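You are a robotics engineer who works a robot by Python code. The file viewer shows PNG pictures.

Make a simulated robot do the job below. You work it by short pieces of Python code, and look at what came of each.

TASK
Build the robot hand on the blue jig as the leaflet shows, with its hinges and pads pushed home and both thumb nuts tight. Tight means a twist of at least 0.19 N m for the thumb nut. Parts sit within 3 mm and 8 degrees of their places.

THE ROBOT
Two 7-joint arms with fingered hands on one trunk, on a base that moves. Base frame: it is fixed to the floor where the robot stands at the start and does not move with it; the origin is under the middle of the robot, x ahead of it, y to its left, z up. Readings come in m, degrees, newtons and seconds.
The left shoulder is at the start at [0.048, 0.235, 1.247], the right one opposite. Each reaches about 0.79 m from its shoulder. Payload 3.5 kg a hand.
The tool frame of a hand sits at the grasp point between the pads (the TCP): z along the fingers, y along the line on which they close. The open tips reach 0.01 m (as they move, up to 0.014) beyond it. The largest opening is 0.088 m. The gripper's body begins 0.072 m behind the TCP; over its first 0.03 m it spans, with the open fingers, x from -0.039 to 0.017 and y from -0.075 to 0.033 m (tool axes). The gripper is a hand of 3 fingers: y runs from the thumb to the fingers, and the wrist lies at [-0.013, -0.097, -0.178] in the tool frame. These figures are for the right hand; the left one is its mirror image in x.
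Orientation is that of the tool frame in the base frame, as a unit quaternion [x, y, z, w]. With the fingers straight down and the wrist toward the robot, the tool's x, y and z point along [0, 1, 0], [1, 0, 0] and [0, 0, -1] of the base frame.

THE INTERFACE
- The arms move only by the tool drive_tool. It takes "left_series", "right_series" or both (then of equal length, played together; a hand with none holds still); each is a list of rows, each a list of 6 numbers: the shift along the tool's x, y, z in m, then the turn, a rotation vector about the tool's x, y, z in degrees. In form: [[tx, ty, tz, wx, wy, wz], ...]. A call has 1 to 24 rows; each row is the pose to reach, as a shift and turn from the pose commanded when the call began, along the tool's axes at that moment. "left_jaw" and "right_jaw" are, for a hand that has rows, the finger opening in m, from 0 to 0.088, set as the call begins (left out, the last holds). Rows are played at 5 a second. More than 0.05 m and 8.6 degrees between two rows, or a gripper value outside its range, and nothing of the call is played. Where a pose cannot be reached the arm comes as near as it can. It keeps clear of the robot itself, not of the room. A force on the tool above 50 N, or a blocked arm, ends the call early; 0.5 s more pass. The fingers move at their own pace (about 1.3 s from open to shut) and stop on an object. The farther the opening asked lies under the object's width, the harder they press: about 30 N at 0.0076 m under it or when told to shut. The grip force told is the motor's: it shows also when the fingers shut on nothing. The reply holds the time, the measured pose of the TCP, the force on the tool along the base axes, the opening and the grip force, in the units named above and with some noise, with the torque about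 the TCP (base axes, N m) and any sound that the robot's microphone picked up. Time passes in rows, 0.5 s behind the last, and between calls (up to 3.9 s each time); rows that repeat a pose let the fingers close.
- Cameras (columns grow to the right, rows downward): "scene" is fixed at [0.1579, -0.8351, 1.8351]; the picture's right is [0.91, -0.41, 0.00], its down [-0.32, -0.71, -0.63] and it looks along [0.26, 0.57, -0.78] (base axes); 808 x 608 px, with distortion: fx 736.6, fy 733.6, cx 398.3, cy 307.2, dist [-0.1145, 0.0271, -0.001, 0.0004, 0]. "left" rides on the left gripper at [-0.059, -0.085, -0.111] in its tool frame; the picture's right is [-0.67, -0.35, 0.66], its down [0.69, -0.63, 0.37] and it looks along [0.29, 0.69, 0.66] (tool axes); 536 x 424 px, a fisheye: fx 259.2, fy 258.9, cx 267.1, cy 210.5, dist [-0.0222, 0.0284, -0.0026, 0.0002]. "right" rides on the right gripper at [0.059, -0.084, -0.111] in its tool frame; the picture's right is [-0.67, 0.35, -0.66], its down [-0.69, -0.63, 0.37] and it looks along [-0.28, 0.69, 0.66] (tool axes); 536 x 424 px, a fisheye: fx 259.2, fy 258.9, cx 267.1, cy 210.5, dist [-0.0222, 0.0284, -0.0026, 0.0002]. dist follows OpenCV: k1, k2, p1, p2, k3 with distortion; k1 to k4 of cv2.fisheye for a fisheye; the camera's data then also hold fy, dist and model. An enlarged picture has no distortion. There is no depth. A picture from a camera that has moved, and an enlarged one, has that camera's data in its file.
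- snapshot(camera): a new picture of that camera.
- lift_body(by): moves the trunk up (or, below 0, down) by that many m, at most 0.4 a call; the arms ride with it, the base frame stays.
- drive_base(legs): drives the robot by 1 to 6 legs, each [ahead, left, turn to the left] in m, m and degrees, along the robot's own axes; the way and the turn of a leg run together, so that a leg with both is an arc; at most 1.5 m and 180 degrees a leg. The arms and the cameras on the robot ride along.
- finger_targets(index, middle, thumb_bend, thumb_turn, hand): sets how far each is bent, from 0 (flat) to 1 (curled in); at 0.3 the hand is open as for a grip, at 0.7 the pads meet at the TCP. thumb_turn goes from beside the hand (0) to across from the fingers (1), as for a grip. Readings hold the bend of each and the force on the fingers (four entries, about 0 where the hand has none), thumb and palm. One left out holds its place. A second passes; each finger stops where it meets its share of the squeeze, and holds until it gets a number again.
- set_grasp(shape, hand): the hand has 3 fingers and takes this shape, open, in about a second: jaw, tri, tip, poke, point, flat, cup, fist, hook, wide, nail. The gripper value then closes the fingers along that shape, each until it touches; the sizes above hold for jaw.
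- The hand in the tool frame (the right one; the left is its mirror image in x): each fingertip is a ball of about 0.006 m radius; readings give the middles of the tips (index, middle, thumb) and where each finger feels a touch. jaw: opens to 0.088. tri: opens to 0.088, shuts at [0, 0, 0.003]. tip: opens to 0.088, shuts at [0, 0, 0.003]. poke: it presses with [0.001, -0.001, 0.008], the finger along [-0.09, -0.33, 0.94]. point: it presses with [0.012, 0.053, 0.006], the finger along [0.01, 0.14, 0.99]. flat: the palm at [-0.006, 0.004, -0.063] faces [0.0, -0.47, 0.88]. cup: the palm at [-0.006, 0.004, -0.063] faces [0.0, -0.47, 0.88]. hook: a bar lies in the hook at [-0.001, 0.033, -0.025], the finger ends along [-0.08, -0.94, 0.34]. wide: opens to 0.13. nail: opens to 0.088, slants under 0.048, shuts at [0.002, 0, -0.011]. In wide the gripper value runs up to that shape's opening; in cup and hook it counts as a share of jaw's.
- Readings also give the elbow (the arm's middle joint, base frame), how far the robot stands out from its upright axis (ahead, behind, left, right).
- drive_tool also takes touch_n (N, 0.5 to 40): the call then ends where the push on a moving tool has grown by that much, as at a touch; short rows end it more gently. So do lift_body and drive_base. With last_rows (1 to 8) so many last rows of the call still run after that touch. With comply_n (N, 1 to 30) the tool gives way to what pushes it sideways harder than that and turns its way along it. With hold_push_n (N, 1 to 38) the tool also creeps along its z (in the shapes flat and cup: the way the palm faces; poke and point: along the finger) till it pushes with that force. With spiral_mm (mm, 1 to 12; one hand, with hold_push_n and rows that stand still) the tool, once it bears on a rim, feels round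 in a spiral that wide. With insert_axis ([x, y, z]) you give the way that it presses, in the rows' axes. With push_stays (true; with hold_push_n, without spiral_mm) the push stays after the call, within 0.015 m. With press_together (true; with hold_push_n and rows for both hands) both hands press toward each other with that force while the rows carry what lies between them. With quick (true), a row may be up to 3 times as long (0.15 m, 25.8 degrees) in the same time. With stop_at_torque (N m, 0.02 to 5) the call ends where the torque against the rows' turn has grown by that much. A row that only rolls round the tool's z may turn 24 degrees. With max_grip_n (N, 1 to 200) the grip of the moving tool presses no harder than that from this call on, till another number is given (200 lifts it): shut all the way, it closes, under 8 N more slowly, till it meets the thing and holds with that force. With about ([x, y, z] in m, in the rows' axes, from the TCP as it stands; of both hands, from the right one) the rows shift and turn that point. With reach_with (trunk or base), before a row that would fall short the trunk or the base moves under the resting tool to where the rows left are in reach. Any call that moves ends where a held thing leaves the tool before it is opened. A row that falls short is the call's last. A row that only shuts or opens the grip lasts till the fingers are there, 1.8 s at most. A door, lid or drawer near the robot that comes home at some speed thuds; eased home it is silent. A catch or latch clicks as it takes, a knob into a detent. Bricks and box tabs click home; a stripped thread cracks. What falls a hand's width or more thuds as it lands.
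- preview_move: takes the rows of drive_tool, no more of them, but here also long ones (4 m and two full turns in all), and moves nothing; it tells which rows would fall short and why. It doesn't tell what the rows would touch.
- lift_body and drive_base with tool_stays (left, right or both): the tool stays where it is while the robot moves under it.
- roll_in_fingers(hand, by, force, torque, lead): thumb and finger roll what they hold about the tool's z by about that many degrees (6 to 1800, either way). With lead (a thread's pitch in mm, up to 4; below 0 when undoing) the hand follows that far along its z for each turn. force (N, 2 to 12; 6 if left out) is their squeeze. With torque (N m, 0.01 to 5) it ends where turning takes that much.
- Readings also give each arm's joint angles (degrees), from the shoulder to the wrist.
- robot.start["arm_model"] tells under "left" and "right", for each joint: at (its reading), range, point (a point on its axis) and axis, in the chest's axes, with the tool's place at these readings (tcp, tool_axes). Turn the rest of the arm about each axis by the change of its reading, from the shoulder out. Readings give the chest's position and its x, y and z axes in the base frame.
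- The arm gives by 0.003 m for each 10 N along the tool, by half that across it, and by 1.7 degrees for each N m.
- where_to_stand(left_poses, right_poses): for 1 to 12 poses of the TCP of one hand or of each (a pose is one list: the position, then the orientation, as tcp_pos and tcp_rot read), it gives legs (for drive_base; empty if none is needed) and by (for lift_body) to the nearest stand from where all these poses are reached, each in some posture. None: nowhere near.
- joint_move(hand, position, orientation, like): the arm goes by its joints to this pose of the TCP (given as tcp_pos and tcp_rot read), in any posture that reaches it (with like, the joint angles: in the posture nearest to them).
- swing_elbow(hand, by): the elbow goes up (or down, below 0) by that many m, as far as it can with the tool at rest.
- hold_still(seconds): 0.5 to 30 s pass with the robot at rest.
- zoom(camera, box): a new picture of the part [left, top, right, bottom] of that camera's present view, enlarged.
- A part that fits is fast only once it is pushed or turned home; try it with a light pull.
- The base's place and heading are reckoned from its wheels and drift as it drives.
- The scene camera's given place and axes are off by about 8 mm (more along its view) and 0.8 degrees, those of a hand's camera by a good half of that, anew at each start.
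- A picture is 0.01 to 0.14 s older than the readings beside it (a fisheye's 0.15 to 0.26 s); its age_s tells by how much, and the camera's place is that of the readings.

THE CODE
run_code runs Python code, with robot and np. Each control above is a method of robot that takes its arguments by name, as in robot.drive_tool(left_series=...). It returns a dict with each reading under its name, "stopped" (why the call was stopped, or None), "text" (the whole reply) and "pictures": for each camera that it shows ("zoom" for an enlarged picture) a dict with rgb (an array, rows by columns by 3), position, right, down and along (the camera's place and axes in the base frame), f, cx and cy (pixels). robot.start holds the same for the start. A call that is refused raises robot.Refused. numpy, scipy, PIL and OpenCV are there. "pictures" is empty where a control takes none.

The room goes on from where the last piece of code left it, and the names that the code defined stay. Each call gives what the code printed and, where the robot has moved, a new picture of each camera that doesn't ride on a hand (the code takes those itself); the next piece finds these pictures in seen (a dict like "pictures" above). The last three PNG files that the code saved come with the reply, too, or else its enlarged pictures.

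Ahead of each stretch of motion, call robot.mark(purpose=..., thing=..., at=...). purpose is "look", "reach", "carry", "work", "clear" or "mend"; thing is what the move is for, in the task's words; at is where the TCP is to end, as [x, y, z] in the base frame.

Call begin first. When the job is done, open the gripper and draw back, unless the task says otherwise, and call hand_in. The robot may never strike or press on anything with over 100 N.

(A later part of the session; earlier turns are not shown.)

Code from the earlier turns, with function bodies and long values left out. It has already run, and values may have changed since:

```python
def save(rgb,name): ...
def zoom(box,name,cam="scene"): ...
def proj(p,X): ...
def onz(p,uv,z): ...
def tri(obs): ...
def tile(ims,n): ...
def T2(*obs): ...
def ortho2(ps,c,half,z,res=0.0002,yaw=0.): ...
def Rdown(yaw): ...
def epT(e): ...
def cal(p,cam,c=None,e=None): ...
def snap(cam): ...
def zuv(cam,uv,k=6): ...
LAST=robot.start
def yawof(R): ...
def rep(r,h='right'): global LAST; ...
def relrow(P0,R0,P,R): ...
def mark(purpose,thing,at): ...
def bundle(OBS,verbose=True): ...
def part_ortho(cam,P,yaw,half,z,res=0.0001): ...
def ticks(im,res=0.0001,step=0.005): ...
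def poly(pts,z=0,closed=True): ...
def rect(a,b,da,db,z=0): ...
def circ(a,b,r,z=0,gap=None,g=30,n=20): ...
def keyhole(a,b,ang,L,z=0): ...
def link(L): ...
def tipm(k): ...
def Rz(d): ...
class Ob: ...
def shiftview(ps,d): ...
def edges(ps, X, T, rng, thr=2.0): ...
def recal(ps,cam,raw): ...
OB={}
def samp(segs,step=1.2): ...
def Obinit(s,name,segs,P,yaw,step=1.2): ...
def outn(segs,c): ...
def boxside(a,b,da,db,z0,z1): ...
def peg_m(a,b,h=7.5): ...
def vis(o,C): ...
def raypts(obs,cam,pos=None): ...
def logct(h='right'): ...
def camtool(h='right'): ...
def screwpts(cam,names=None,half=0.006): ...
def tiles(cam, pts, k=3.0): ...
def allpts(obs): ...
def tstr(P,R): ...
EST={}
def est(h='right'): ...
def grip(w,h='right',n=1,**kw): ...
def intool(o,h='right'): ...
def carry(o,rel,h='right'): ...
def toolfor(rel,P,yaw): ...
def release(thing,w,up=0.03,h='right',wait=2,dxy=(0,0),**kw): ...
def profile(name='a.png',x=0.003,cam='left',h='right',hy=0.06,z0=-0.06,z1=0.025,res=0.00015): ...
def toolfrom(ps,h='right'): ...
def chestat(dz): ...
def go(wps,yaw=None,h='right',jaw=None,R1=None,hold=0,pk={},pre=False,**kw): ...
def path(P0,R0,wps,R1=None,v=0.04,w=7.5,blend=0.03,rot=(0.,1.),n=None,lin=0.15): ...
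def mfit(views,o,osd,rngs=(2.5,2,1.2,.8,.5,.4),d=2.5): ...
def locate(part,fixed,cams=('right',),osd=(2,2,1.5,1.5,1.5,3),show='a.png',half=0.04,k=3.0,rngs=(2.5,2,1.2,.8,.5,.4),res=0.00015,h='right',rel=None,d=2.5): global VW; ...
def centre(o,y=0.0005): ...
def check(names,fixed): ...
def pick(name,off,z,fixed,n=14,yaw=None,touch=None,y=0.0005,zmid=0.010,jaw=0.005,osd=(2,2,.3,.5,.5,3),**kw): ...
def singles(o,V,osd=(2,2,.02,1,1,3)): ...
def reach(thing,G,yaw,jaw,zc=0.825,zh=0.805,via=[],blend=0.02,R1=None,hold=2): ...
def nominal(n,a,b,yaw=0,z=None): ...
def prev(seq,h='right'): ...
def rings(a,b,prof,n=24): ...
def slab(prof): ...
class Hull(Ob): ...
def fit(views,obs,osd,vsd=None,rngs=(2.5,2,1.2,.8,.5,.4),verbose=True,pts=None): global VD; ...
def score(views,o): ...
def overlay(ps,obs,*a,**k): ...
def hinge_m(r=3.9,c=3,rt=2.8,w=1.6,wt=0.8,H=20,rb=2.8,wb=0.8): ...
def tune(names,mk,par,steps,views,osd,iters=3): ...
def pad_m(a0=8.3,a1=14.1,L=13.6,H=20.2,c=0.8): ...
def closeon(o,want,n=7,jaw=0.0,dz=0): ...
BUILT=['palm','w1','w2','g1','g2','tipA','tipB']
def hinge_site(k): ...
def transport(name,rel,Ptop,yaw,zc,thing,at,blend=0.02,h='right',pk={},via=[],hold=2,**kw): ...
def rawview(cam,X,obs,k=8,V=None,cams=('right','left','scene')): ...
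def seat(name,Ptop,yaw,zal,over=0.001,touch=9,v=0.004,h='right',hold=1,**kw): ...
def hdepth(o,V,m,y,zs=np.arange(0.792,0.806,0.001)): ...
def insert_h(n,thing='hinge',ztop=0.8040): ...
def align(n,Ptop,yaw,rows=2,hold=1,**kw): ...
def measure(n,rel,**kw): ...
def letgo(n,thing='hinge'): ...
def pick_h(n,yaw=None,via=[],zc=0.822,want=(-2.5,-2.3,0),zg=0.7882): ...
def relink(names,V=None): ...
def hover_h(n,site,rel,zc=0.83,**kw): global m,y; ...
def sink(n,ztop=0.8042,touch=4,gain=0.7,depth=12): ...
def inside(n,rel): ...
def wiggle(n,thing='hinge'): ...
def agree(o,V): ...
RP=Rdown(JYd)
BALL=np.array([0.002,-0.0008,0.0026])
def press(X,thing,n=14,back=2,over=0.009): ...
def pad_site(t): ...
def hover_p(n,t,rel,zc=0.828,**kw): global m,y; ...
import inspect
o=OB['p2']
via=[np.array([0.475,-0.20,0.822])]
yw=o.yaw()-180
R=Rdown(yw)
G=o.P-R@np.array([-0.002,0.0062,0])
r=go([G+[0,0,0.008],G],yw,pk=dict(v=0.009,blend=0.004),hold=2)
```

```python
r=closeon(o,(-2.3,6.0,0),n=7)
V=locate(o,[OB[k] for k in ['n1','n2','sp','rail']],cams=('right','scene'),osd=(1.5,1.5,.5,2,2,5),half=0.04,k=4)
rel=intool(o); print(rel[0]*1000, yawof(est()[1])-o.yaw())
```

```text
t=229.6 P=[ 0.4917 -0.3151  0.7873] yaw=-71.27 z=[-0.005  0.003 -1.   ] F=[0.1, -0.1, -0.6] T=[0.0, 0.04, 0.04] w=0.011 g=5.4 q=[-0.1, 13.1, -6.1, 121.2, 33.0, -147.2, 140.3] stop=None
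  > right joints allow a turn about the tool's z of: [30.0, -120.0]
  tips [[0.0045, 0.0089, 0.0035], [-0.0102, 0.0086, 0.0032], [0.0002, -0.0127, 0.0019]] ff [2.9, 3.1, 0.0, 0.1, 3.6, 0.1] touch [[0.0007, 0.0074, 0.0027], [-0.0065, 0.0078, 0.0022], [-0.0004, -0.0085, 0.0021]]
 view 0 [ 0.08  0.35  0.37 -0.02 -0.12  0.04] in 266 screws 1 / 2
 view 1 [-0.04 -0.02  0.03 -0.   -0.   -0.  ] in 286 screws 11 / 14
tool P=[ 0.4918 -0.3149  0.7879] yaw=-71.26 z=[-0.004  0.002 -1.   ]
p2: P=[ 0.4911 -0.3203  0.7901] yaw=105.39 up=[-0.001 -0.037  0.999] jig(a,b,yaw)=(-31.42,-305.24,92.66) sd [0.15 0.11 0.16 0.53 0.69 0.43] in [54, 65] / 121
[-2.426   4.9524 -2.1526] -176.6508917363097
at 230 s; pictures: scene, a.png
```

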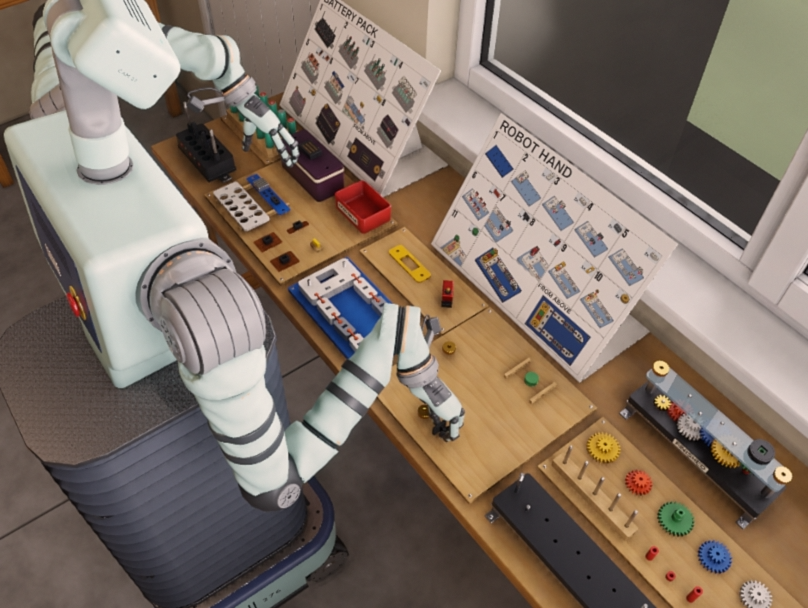

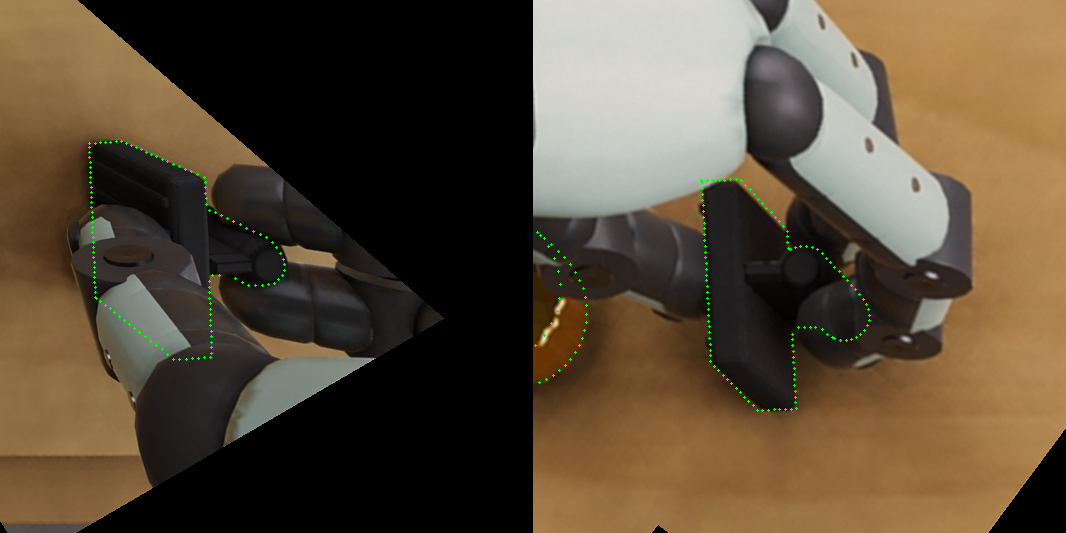

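```python
m,y=pad_site('tipA')
r=transport('p2',rel,np.r_[m[:2],0.818],y,0.828,'pad',np.r_[m[:2],0.802],hold=3,via=[np.array([0.515,-0.2,0.828])]); print(r['right_fingertips'],r['right_finger forces'])
measure('p2',rel,show='b.png',osd=(2,2,1.5,6,6,6)); relink(['tipA']); m,y=pad_site('tipA')
```

```text
site [ 38.33 -92.9 ] 177.93
t=234.0 P=[ 0.5071 -0.0972  0.815 ] yaw=13.91 z=[ 0.032 -0.005 -0.999] F=[-0.1, -0.4, 0.0] T=[0.01, -0.02, 0.0] w=0.0097 g=6.9 q=[23.2, 38.2, -47.2, 126.5, 36.8, -104.2, 93.9] stop=None
  > right joints allow a turn about the tool's z of: [60.0, -310.0]
[[0.0047, 0.0053, 0.0016], [-0.0081, 0.0091, 0.0038], [0.0002, -0.0098, 0.0009]] [5.5, 5.8, 0.0, 0.1, 4.1, 0.0]
 view 0 [-1.58 -0.05  0.83  0.13 -0.04  0.06] in 786 screws 3 / 7
 view 1 [ 0.13  0.14  1.01 -0.09  0.02  0.04] in 794 screws 9 / 10
 view 2 [-0.05  0.08 -0.14 -0.   -0.    0.  ] in 250 screws 13 / 16
tool P=[ 0.5072 -0.0962  0.8153] yaw=13.99 z=[ 0.035 -0.003 -0.999]
p2: P=[ 0.5149 -0.0962  0.8182] yaw=-171.27 up=[ 0.022 -0.     1.   ] jig(a,b,yaw)=(41.22,-91.81,-184.00) sd [0.16 0.15 0.17 0.85 0.53 0.56] in [56, 39, 35] / 119
per view da,db,score [[0.06, 0.03, 52.32], [-0.08, 0.53, 38.57], [-0.01, 0.02, 33.23]]
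bottom off by a,b 2.47 1.19 yaw -361.93 z 0.7982
tipA: P=[ 0.5135 -0.0866  0.7909] yaw=11.87 up=[-0.003  0.007  1.   ] jig(a,b,yaw)=(41.90,-82.17,-0.87) sd [0.05 0.08 0.05 0.05 0.05 0.22] in [94, 113, 40] / 167
site [ 38.49 -93.12] 179.13
at 234 s; pictures: scene, b.png
```

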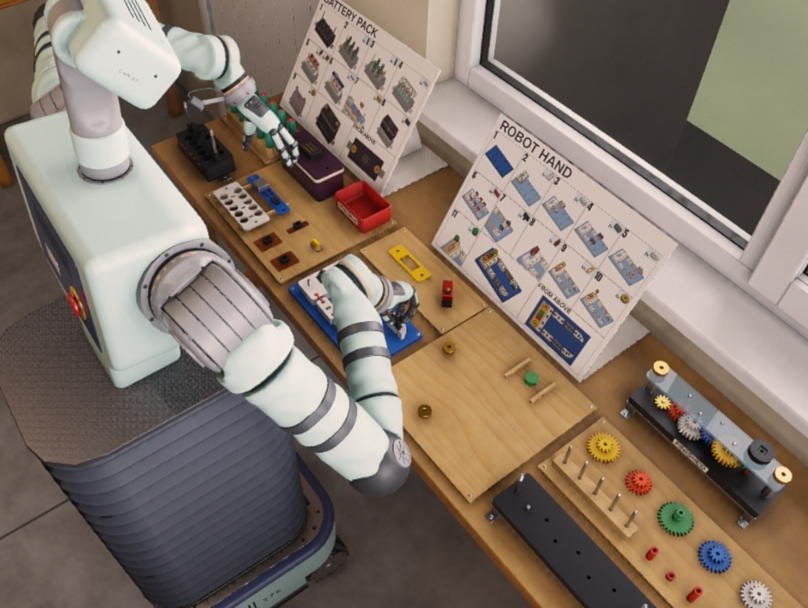

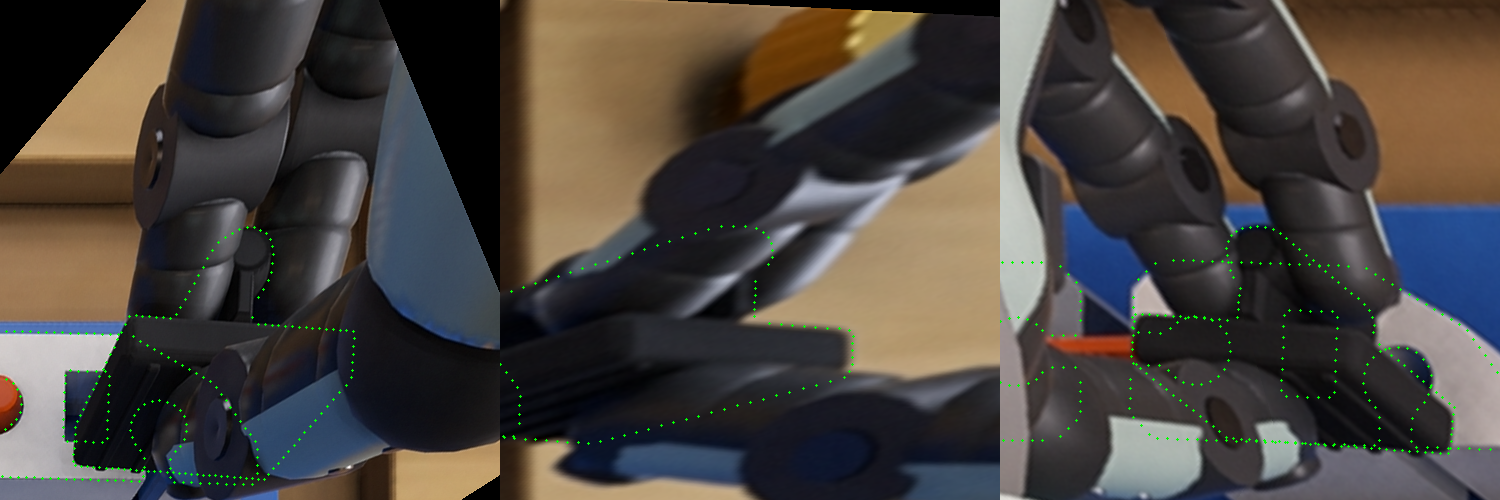

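```python
rel=align('p2',np.r_[m[:2],0.8133],y,hold=3); measure('p2',rel,show='b.png'); print(LAST['right_fingertips'],LAST['right_finger forces'])
```

```text
t=235.1 P=[ 0.5067 -0.0985  0.8104] yaw=17.21 z=[ 0.055 -0.006 -0.998] F=[-0.7, -0.8, -0.2] T=[0.0, 0.01, 0.01] w=0.0097 g=7.3 q=[23.1, 40.4, -48.9, 126.7, 34.1, -99.3, 91.0] stop=None
  > right joints allow a turn about the tool's z of: [70.0, -310.0]
 view 0 [-2.05  0.51  0.14 -0.03 -0.11  0.02] in 859 screws 3 / 8
 view 1 [ 0.22  0.13  0.96 -0.09  0.03  0.04] in 820 screws 9 / 11
 view 2 [-0.05  0.08 -0.16 -0.   -0.01  0.  ] in 272 screws 13 / 15
tool P=[ 0.5055 -0.0984  0.8108] yaw=17.23 z=[ 0.059 -0.006 -0.998]
p2: P=[ 0.5136 -0.0975  0.8136] yaw=-166.28 up=[0.025 0.013 1.   ] jig(a,b,yaw)=(39.60,-92.82,-179.02) sd [0.14 0.14 0.15 0.81 0.53 0.48] in [59, 38, 42] / 117
per view da,db,score [[0.09, -0.04, 55.94], [-0.02, 0.09, 39.01], [-0.18, 0.56, 38.97]]
bottom off by a,b 0.58 0.17 yaw -358.15 z 0.7936
[[0.0047, 0.0053, 0.0016], [-0.009, 0.0077, 0.0033], [0.0002, -0.0098, 0.0009]] [5.7, 5.7, 0.0, 0.1, 4.0, 0.0]
at 235 s; pictures: scene, b.png
```

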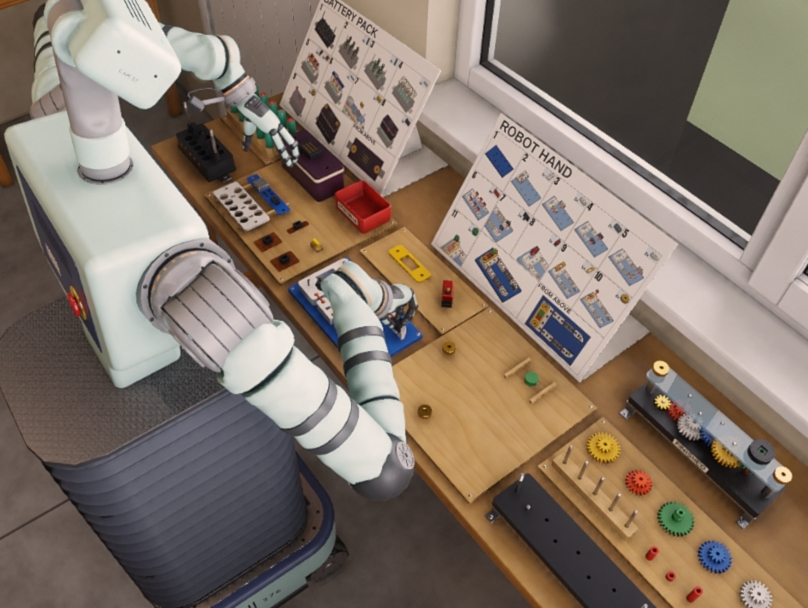

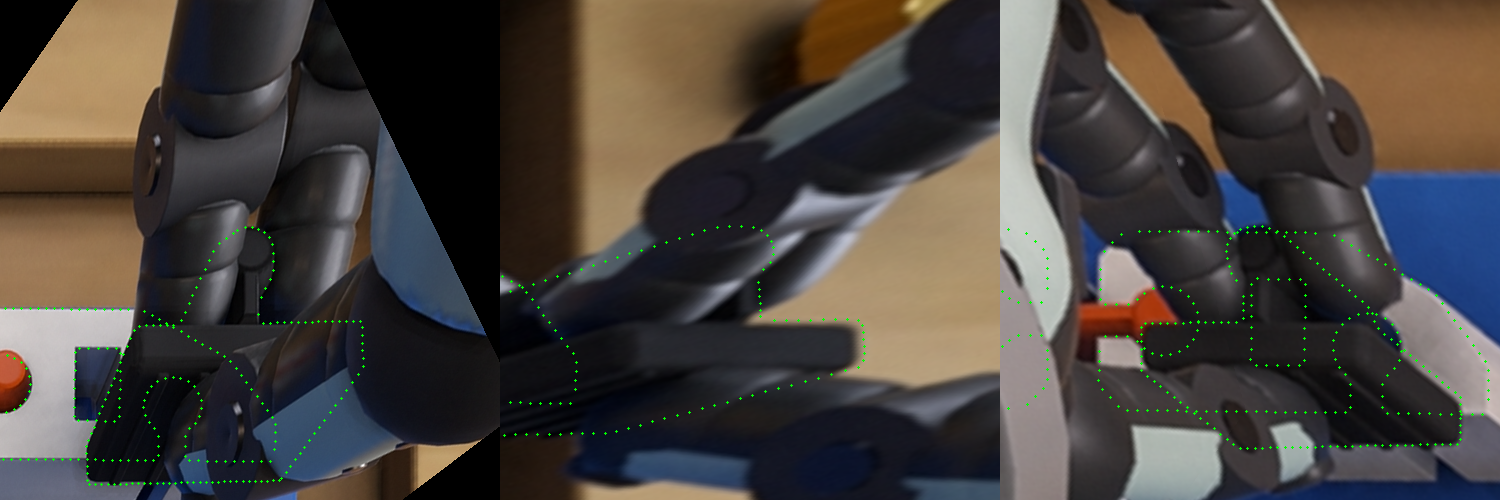

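```python
ok=sink('p2',gain=0.85); print(ok, LAST['right_fingertips'])
```

```text
t=236.3 P=[ 0.5034 -0.1     0.8005] yaw=15.75 z=[ 0.057 -0.011 -0.998] F=[0.3, 0.2, -0.1] T=[-0.02, 0.04, -0.01] w=0.0097 g=7.3 q=[22.7, 39.8, -50.2, 125.3, 32.2, -99.0, 92.7] stop=None
  > right joints allow a turn about the tool's z of: [70.0, -320.0]
[5.8, 5.4, 0.0, 0.0, 3.9, 0.1]
 view 0 [-0.56  0.78  1.7   0.23  0.23 -0.05] in 724 screws 1 / 5
 view 1 [ 0.29  0.06  0.86 -0.09  0.02  0.03] in 775 screws 9 / 10
 view 2 [-0.06  0.07 -0.14 -0.   -0.01  0.  ] in 238 screws 13 / 16
tool P=[ 0.5051 -0.0986  0.8023] yaw=15.71 z=[ 0.053 -0.005 -0.999]
p2: P=[ 0.5132 -0.0979  0.8053] yaw=-168.50 up=[0.004 0.027 1.   ] jig(a,b,yaw)=(39.14,-93.15,-181.23) sd [0.13 0.12 0.17 0.73 0.57 0.58] in [55, 29, 31] / 119
bottom off by a,b 0.46 -0.54 yaw -360.37 z 0.7853
True [[0.0047, 0.0053, 0.0016], [-0.009, 0.0077, 0.0033], [0.0002, -0.0098, 0.0009]]
at 236 s; pictures: scene, c.png
```

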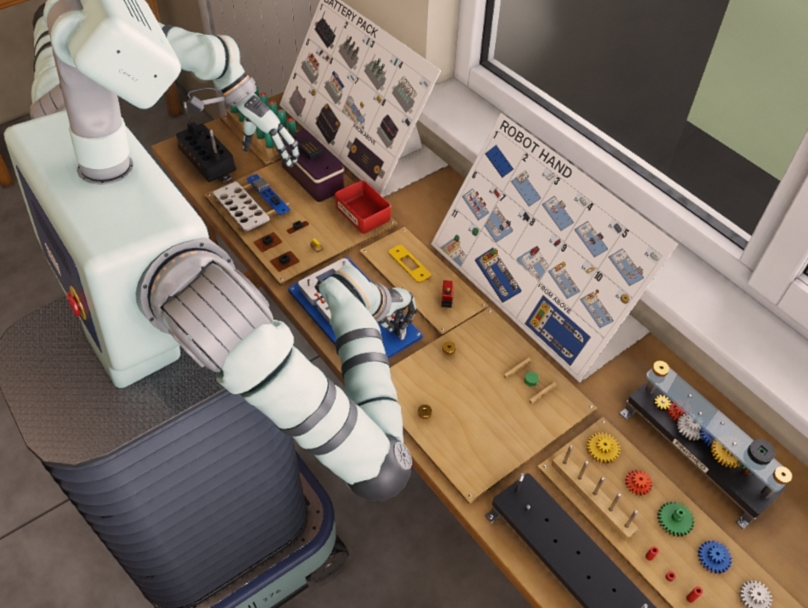

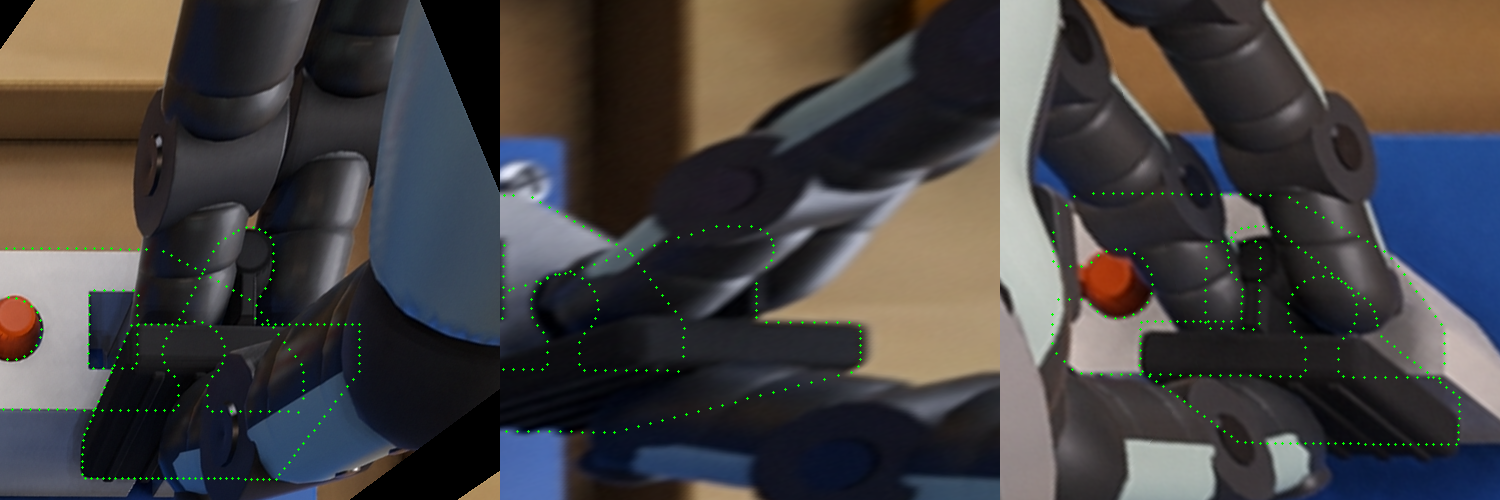

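```python
r=release('pad',0.036,0.020,wait=3)
V=locate(None,[OB[k] for k in BUILT],cams=('right','left','scene'),k=4)
o=OB['p2']; hdepth(o,V,m,y,zs=np.arange(0.790,0.806,0.001)); relink(['tipA','g1','g2','tipB'])
save(tile([overlay(v,[o,OB['tipA']],o.P,0.03,o.P[2],res=0.00012) for v in V],3),'c.png')
```

```text
t=238.8 P=[ 0.5027 -0.0993  0.8205] yaw=15.75 z=[ 0.058 -0.009 -0.998] F=[-0.5, 0.0, 0.3] T=[0.01, 0.0, -0.02] w=0.0377 g=0.1 q=[23.1, 39.4, -47.7, 128.3, 36.2, -103.9, 93.1] stop=None
  > right joints allow a turn about the tool's z of: [70.0, -320.0]
 view 0 [-0.58  0.5  -0.69 -0.05 -0.09  0.03] in 883 screws 4 / 6
 view 1 [ 0.37  0.29  0.95 -0.11  0.03  0.03] in 849 screws 9 / 10
 view 2 [-0.03  0.06 -0.09 -0.   -0.    0.  ] in 281 screws 13 / 16
tool P=[ 0.5043 -0.0987  0.8205] yaw=15.74 z=[ 0.058 -0.007 -0.998]
p2: P=[ 0.5125 -0.0975  0.7927] yaw=-167.60 up=[0.038 0.007 0.999] jig(a,b,yaw)=(38.52,-92.59,-180.33) sd [0.09 0.1  0.12 0.64 0.42 0.39] in [71, 55, 55] / 118
stands over the links by 1.7 mm
tipA: P=[ 0.5135 -0.0864  0.7909] yaw=12.39 up=[-0.003  0.007  1.   ] jig(a,b,yaw)=(41.92,-81.94,-0.35) sd [0.04 0.06 0.04 0.05 0.05 0.16] in [127, 136, 150] / 167
g1: P=[ 0.4212 -0.0574  0.7909] yaw=15.69 up=[0.005 0.002 1.   ] jig(a,b,yaw)=(-41.71,-33.30,2.96) sd [0.04 0.06 0.04 0.05 0.05 0.19] in [146, 132, 8] / 160
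g2: P=[ 0.5028 -0.0388  0.791 ] yaw=12.44 up=[0.001 0.003 1.   ] jig(a,b,yaw)=(42.03,-33.21,-0.30) sd [0.05 0.07 0.04 0.05 0.05 0.19] in [143, 136, 38] / 160
tipB: P=[ 0.4319 -0.105   0.7909] yaw=9.27 up=[0.002 0.003 1.   ] jig(a,b,yaw)=(-41.71,-82.15,-3.47) sd [0.04 0.07 0.05 0.05 0.05 0.18] in [156, 131, 7] / 167
at 239 s; pictures: scene, c.png
```

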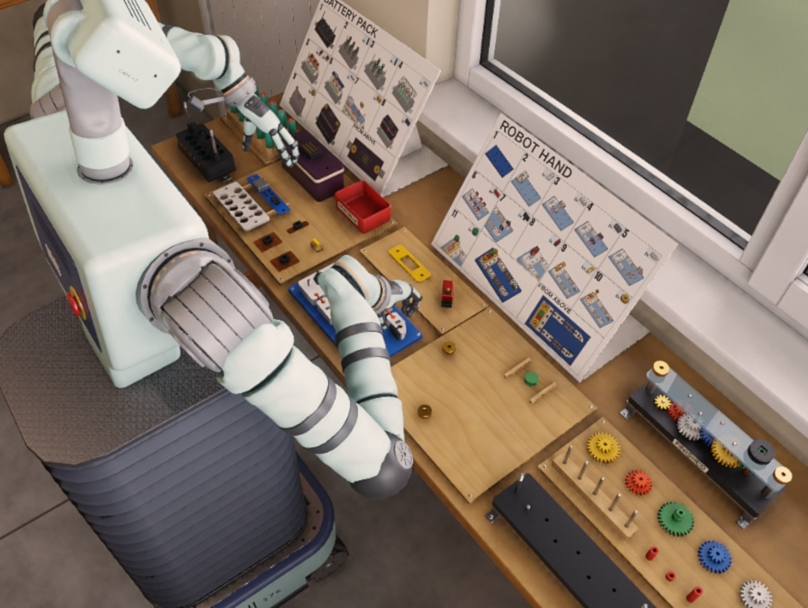

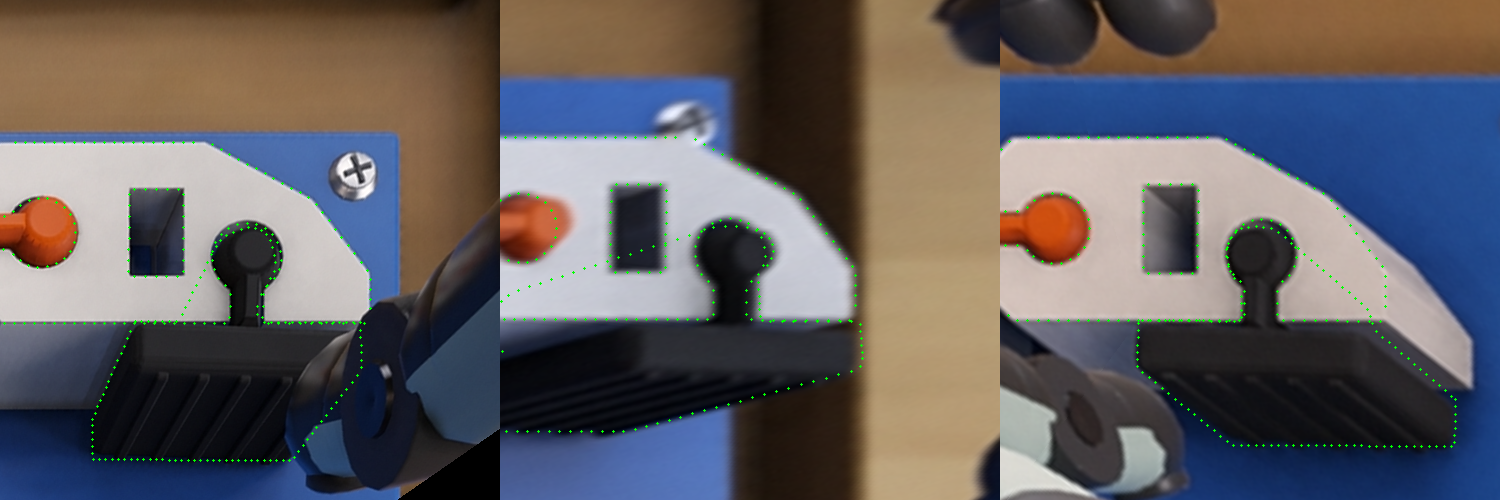

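```python
E0=EST['right']
X2=OB['p2'].w((1.0,0,0)); X1=OB['p1'].w((1.0,0,0))
mark('work','pad',np.r_[X2[:2],0.7928]+[0,0,0.006]-RP@BALL)
r=rep(robot.set_grasp(shape='poke',hand='right')); EST['right']=E0; print(r['right_fingertips'],BALL)
r=press(np.r_[X2[:2],0.7928],'pad'); print(r['text'][:600])
```

```text
t=240.4 P=[ 0.503  -0.0997  0.82  ] yaw=15.75 z=[ 0.058 -0.009 -0.998] F=[0.6, -0.1, 0.6] T=[0.0, 0.0, 0.0] w=0.0001 g=0.0 q=[23.1, 39.5, -47.7, 128.3, 36.1, -103.7, 93.0] stop=None
[[0.0006, 0.0046, 0.0048], [-0.0081, -0.0028, -0.0335], [0.0112, 0.0016, -0.0302]] [ 0.002  -0.0008  0.0026]
t=243.1 P=[ 0.5115 -0.0987  0.8053] yaw=12.27 z=[ 0.001  0.004 -1.   ] F=[0.5, 1.0, -0.4] T=[0.01, 0.05, 0.02] w=0.0001 g=0.0 q=[22.9, 38.0, -46.1, 124.0, 37.9, -102.3, 93.5] stop=None
  > right joints allow a turn about the tool's z of: [60.0, -310.0]
  > a touch in row 6; it went on from row 7
  touch at [ 0.5127 -0.0995  0.8014] tips [0.0012, 0.0008, 0.0035]
time: 243.1
left_tcp_pos: [0.4029, 0.2648, 0.952]
left_tcp_rot: [0.937, 0.348, -0.004, 0.002]
left_wrist_force: [-0.5, -0.2, -0.1]
left_wrist_torque: [-0.01, -0.03, -0.02]
left_width: 0.0881
left_grip_force: 0.1
left_shape: jaw
left_bend: [0.3, 0.3, 0.3, 0.97]
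left_finger forces: [0.0, 0.0, 0.0, 0.0, 0.1, 0.0]
left_fingertips: [[-0.0053, 0.0495, 0.0014], [0.0083, 0.0495, 0.0027], [-0.0002, -0.0499, 0.0009]]
left_joint angles: [31.3, 88.9, -34.4, 130.5, 107.3, -53.1, -1.9]
left_elbow: [0.108, 0.496, 1.1737]
right_tcp_pos: [0.5133, -0.0994, 0.8053]
right_tcp_rot: [0.628, 0.778, 0.002, -0.001]
ri
at 243 s; pictures: scene
```

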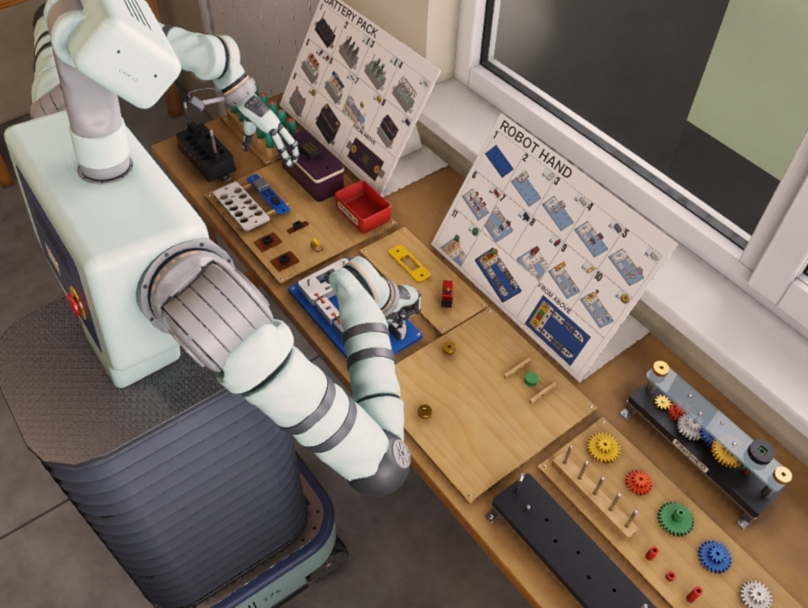

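```python
V=locate(None,[OB[k] for k in BUILT],cams=('right','left','scene'),k=4)
save(tile([overlay(v,[OB['p2'],OB['tipA']],OB['p2'].P,0.03,0.7928,res=0.00012) for v in V],3),'b.png')
r=press(np.r_[X1[:2],0.7928],'pad'); print(r['right_finger forces'])
V=locate(None,[OB[k] for k in BUILT],cams=('right','left','scene'),k=4)
for n in ['p1','p2']: mfit(V,OB[n],(.5,.5,.7,2,2,2),(1.2,.8,.5,.4),1)
save(tile([overlay(v,[OB['p1'],OB['tipB']],OB['p1'].P,0.03,0.7928,res=0.00012) for v in V],3),'c.png')
```

```text
view 0 [-1.37  0.54 -1.95  0.05 -0.09  0.03] in 977 screws 3 / 6
 view 1 [ 0.15  0.33  0.74 -0.12  0.05  0.02] in 961 screws 8 / 11
 view 2 [ 0.01  0.08 -0.2  -0.   -0.01  0.  ] in 383 screws 13 / 15
tool P=[ 0.5124 -0.0987  0.8039] yaw=12.47 z=[ 0.002  0.008 -1.   ]
t=248.0 P=[ 0.4371 -0.1186  0.8066] yaw=12.91 z=[-0.004 -0.002 -1.   ] F=[-0.6, 0.3, 0.4] T=[0.03, -0.02, 0.0] w=0.0001 g=0.1 q=[12.9, 39.2, -49.6, 135.8, 32.0, -108.9, 97.7] stop=None
  > right joints allow a turn about the tool's z of: [60.0, -330.0]
  touch at [ 0.4392 -0.1172  0.8014] tips [0.0019, -0.0011, 0.002]
[0.0, 0.0, 0.0, 0.0, 0.0, 0.0]
 view 0 [-0.23  0.07 -1.26  0.08 -0.01 -0.08] in 1108 screws 8 / 8
 view 1 [ 0.69  0.06  0.83 -0.12  0.03  0.03] in 973 screws 9 / 10
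 view 2 [ 0.01  0.08 -0.16 -0.   -0.01  0.01] in 778 screws 15 / 16
tool P=[ 0.4388 -0.1178  0.8073] yaw=12.94 z=[-0.003 -0.002 -1.   ]
p1: P=[ 0.4364 -0.1153  0.7931] yaw=6.47 up=[ 0.006 -0.014  1.   ] jig(a,b,yaw)=(-39.61,-93.16,-6.27) sd [0.12 0.16 0.16 0.87 0.63 0.4 ] in [27, 39, 43] / 119
p2: P=[ 0.5123 -0.0977  0.7927] yaw=-168.36 up=[ 0.032 -0.003  0.999] jig(a,b,yaw)=(38.27,-92.77,-181.10) sd [0.11 0.09 0.11 0.55 0.5  0.41] in [85, 53, 61] / 120
at 248 s; pictures: scene, b.png, c.png
```

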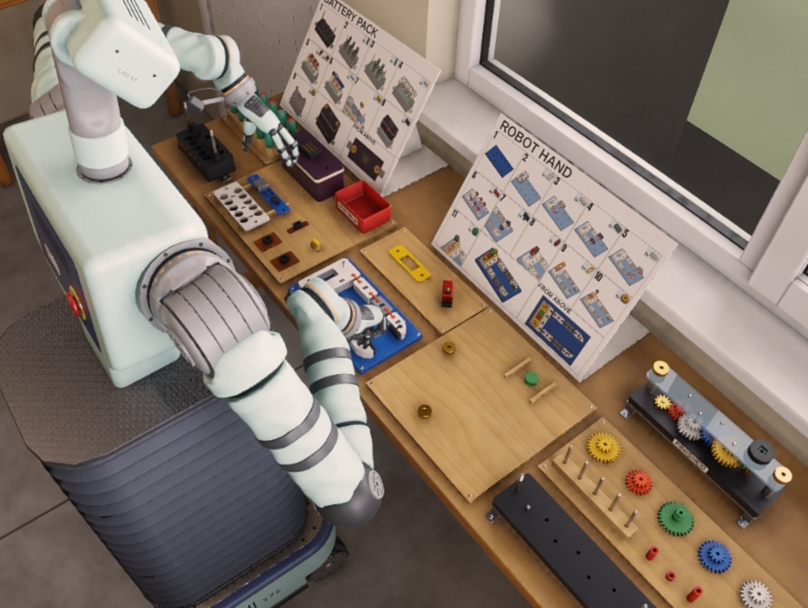

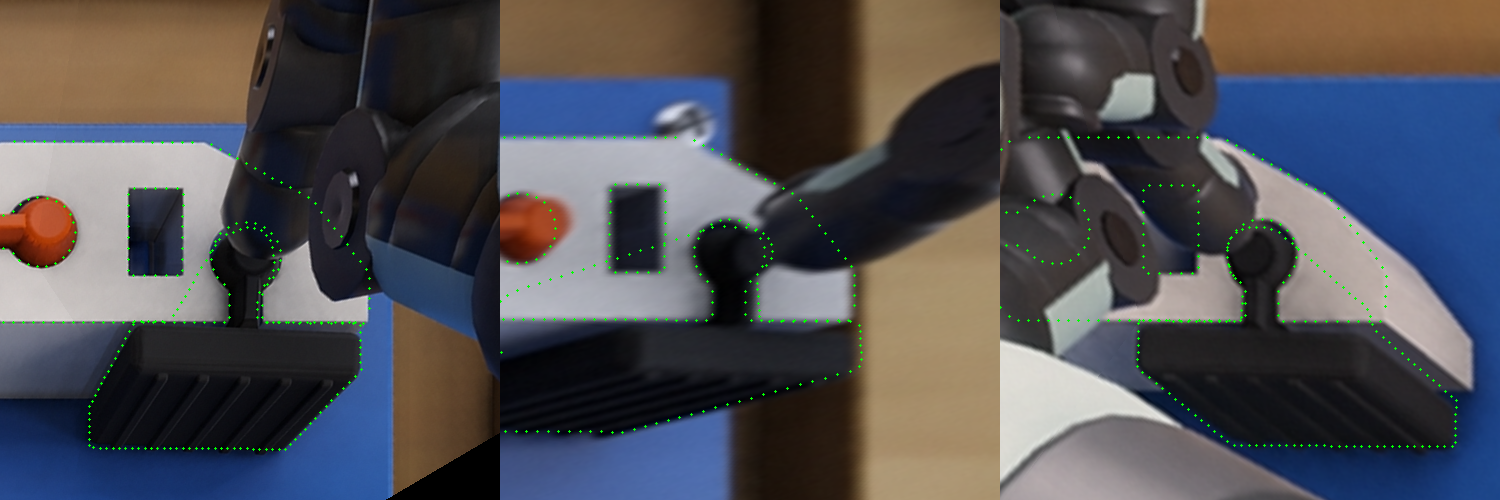

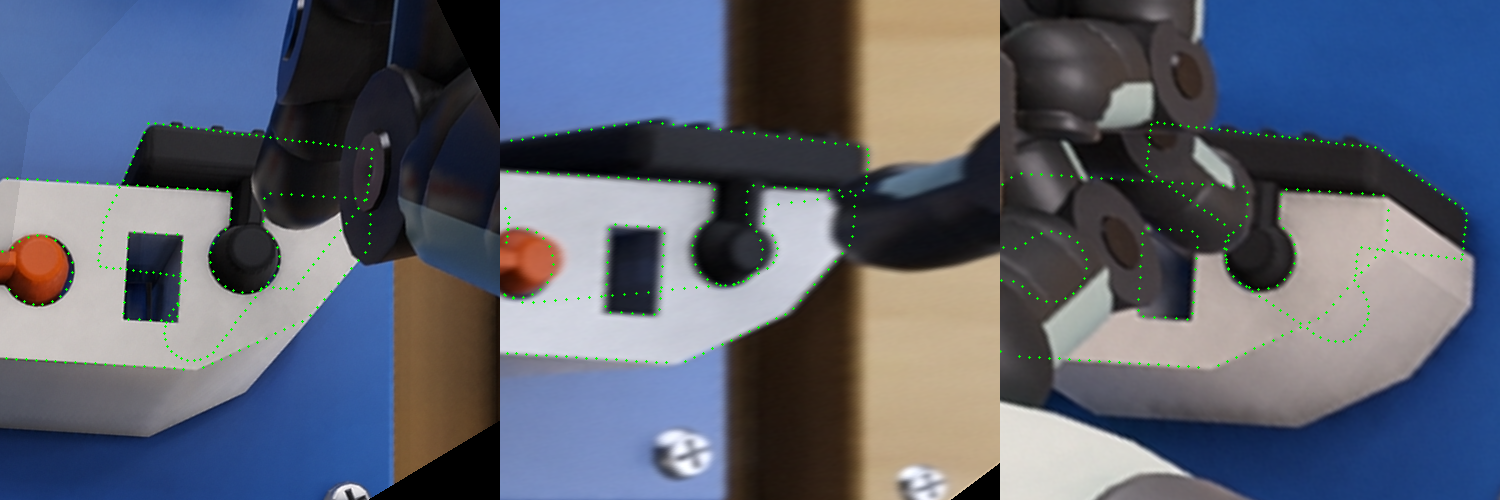

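```python
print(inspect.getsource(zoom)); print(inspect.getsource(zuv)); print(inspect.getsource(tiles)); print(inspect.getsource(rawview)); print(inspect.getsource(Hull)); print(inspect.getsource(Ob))
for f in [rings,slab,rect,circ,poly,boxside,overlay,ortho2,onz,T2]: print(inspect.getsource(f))
zoom([410,265,480,325],'a.png','scene'); zoom([510,225,610,300],'b.png','scene'); zoom([520,280,600,370],'c.png','scene')
```

```text
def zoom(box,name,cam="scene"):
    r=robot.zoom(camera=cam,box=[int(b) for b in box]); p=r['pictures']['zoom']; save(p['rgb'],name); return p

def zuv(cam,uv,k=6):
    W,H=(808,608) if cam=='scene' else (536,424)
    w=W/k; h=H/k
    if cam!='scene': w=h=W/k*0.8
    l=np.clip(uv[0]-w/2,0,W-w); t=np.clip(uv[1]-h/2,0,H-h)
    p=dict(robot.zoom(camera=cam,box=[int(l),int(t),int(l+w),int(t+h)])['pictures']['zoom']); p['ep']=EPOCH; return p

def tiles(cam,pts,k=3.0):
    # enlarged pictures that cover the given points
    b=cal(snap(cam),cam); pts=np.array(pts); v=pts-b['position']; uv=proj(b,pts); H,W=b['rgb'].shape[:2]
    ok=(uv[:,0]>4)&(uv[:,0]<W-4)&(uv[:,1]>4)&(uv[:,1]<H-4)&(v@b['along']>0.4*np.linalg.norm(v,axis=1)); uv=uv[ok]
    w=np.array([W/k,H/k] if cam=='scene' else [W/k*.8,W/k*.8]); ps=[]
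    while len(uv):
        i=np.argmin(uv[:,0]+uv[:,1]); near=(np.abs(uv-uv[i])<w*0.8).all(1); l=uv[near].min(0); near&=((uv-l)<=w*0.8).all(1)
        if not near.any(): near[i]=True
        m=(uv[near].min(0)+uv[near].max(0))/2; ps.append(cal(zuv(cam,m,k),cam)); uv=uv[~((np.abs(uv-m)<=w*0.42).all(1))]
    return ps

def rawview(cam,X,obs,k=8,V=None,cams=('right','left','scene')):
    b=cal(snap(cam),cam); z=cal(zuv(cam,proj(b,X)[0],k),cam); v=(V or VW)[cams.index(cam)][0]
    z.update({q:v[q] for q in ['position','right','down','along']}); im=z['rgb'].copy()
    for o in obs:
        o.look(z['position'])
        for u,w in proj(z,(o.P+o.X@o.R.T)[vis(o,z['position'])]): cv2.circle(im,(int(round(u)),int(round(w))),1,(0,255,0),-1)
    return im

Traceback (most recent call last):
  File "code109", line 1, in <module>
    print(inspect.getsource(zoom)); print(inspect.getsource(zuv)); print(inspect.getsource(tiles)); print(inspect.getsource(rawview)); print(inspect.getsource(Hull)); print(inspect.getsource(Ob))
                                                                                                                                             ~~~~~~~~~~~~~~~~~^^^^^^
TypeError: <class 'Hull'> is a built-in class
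at 248 s; pictures: none, as the robot has not moved
```

```python
zoom([410,265,480,325],'a.png','scene'); zoom([510,225,610,300],'b.png','scene'); zoom([520,280,600,370],'c.png','scene')
```

```text
at 248 s; pictures: a.png, b.png, c.png
```

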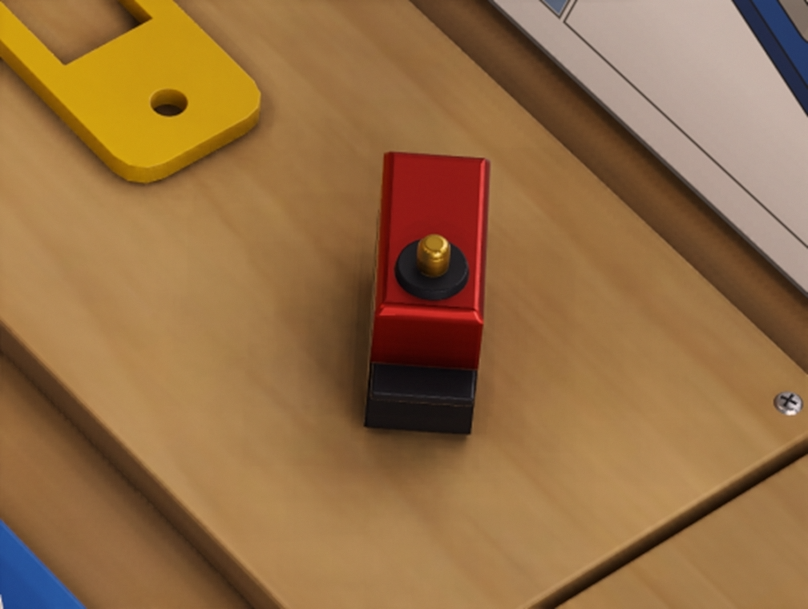

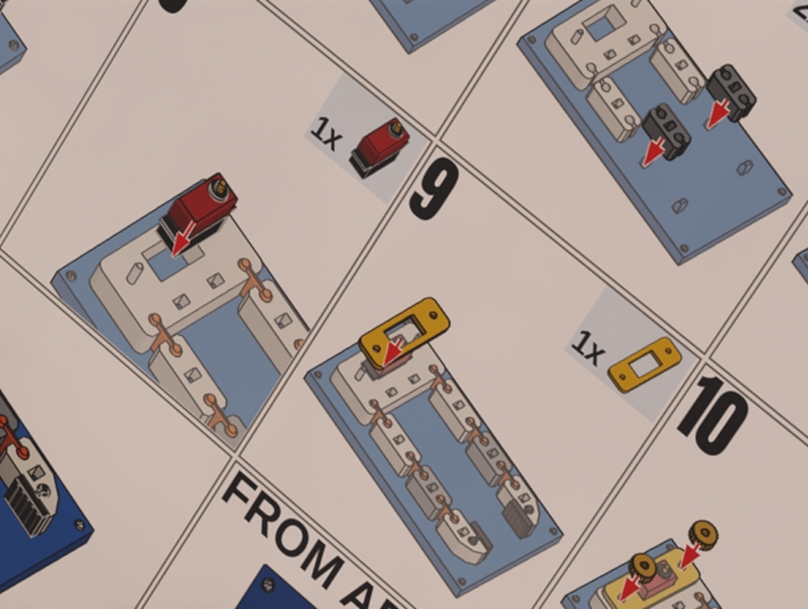

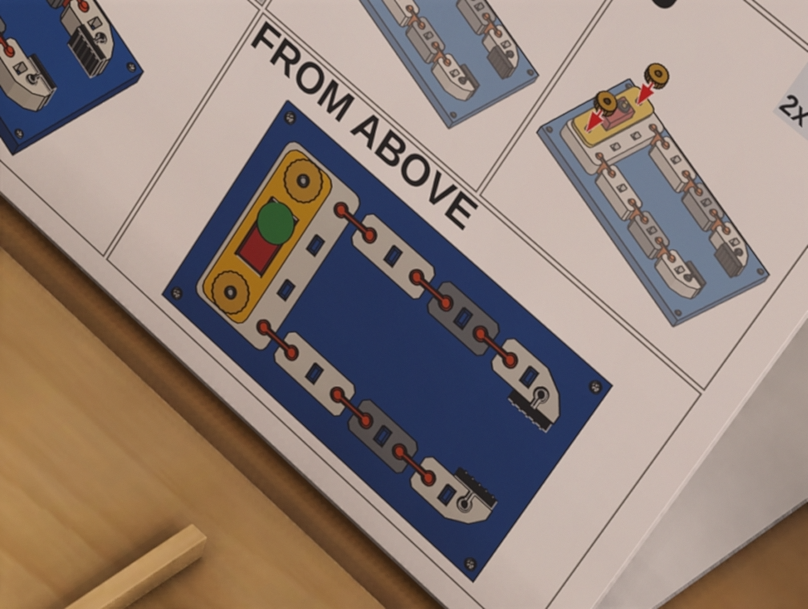

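```python
def regzoom(cam,X,k=8,V=None,cams=('right','left','scene')):
    b=cal(snap(cam),cam); z=cal(zuv(cam,proj(b,X)[0],k),cam); v=(V or VW)[cams.index(cam)][0]
    z.update({q:v[q] for q in ['position','right','down','along']}); return z
X=np.array([[0.64,-0.06,0.795]])
for c in ['right','left','scene']:
    b=cal(snap(c),c); print(c,proj(b,X),b['position'])
zs=regzoom('scene',X,12); zl=regzoom('left',X,8); 
save(ticks(zs['rgb']) if False else zs['rgb'],'a.png'); save(zl['rgb'],'b.png'); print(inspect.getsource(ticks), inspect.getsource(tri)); save(snap('right')['rgb'],'c.png')
```

```text
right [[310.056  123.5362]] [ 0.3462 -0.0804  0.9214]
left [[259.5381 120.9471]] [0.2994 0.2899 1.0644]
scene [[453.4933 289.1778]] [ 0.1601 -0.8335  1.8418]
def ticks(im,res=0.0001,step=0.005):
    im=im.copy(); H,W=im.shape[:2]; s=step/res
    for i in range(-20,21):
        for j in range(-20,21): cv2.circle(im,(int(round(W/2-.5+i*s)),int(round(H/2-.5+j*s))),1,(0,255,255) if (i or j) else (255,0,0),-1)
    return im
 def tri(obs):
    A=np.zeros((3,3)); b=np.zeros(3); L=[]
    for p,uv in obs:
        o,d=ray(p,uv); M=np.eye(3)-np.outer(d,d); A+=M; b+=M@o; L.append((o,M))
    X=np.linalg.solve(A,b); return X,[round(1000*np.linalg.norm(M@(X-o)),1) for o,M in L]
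at 248 s; pictures: a.png, b.png, c.png
```

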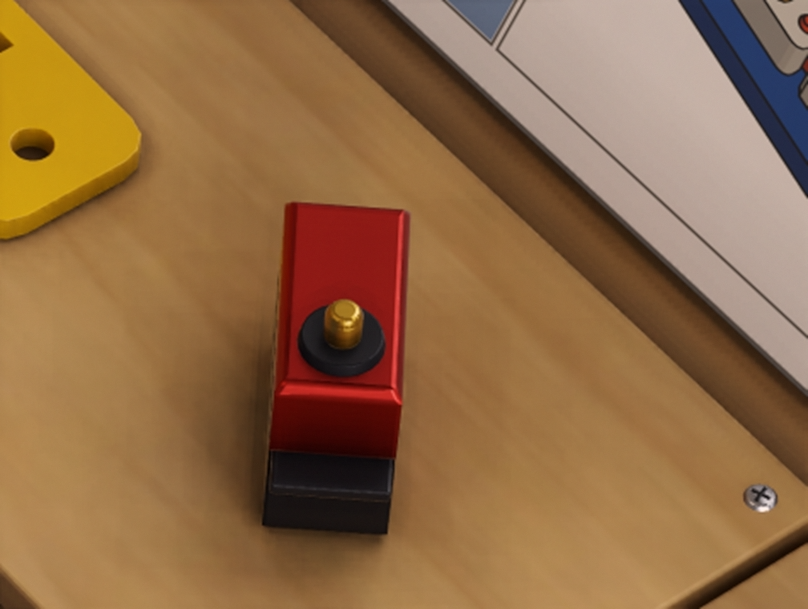

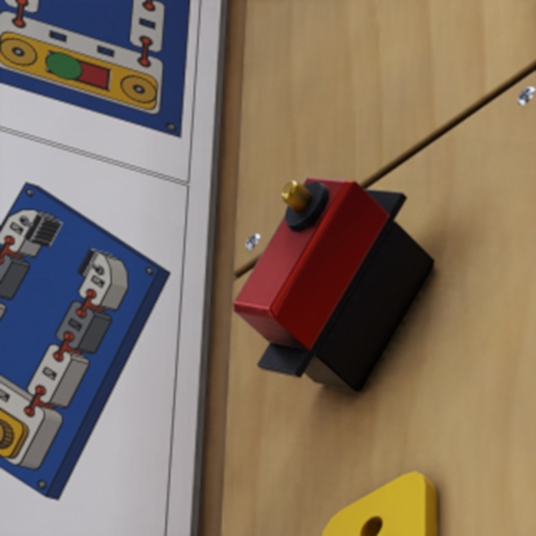

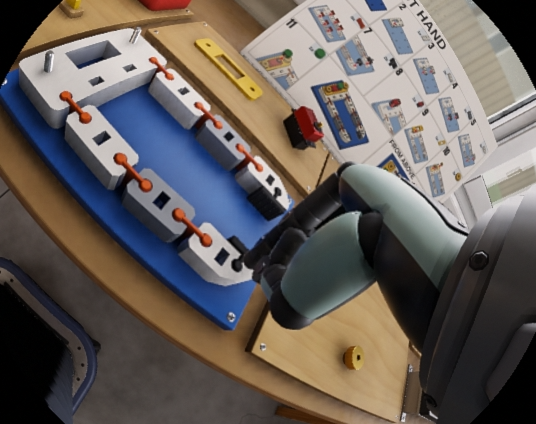

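```python
zr=regzoom('right',np.array([[0.632,-0.056,0.792]]),6); save(zr['rgb'],'a.png')
print(tri([(zs,(344,308)),(zl,(289,188))]))
for nm,a,b in [('far top left',(288,204),(272,312)),('far top right',(409,211),(236,307)),('near top left',(281,384),(356,183)),('near top right',(403,392),(309,181)),('near bottom left',(263,525),(434,263)),('ear near left',(271,487),(405,195))]:
    print(nm,tri([(zs,a),(zl,b)]))
```

```text
(array([ 0.6222, -0.0693,  0.8138]), [np.float64(0.2), np.float64(0.2)])
far top left (array([ 0.6281, -0.0396,  0.8051]), [np.float64(0.1), np.float64(0.1)])
far top right (array([ 0.6448, -0.0485,  0.8044]), [np.float64(0.5), np.float64(0.5)])
near top left (array([ 0.6097, -0.0727,  0.8042]), [np.float64(1.0), np.float64(1.0)])
near top right (array([ 0.627 , -0.0815,  0.8044]), [np.float64(0.4), np.float64(0.4)])
near bottom left (array([ 0.6094, -0.0729,  0.7712]), [np.float64(0.0), np.float64(0.0)])
ear near left (array([ 0.6062, -0.0795,  0.7893]), [np.float64(0.2), np.float64(0.2)])
at 248 s; pictures: a.png
```

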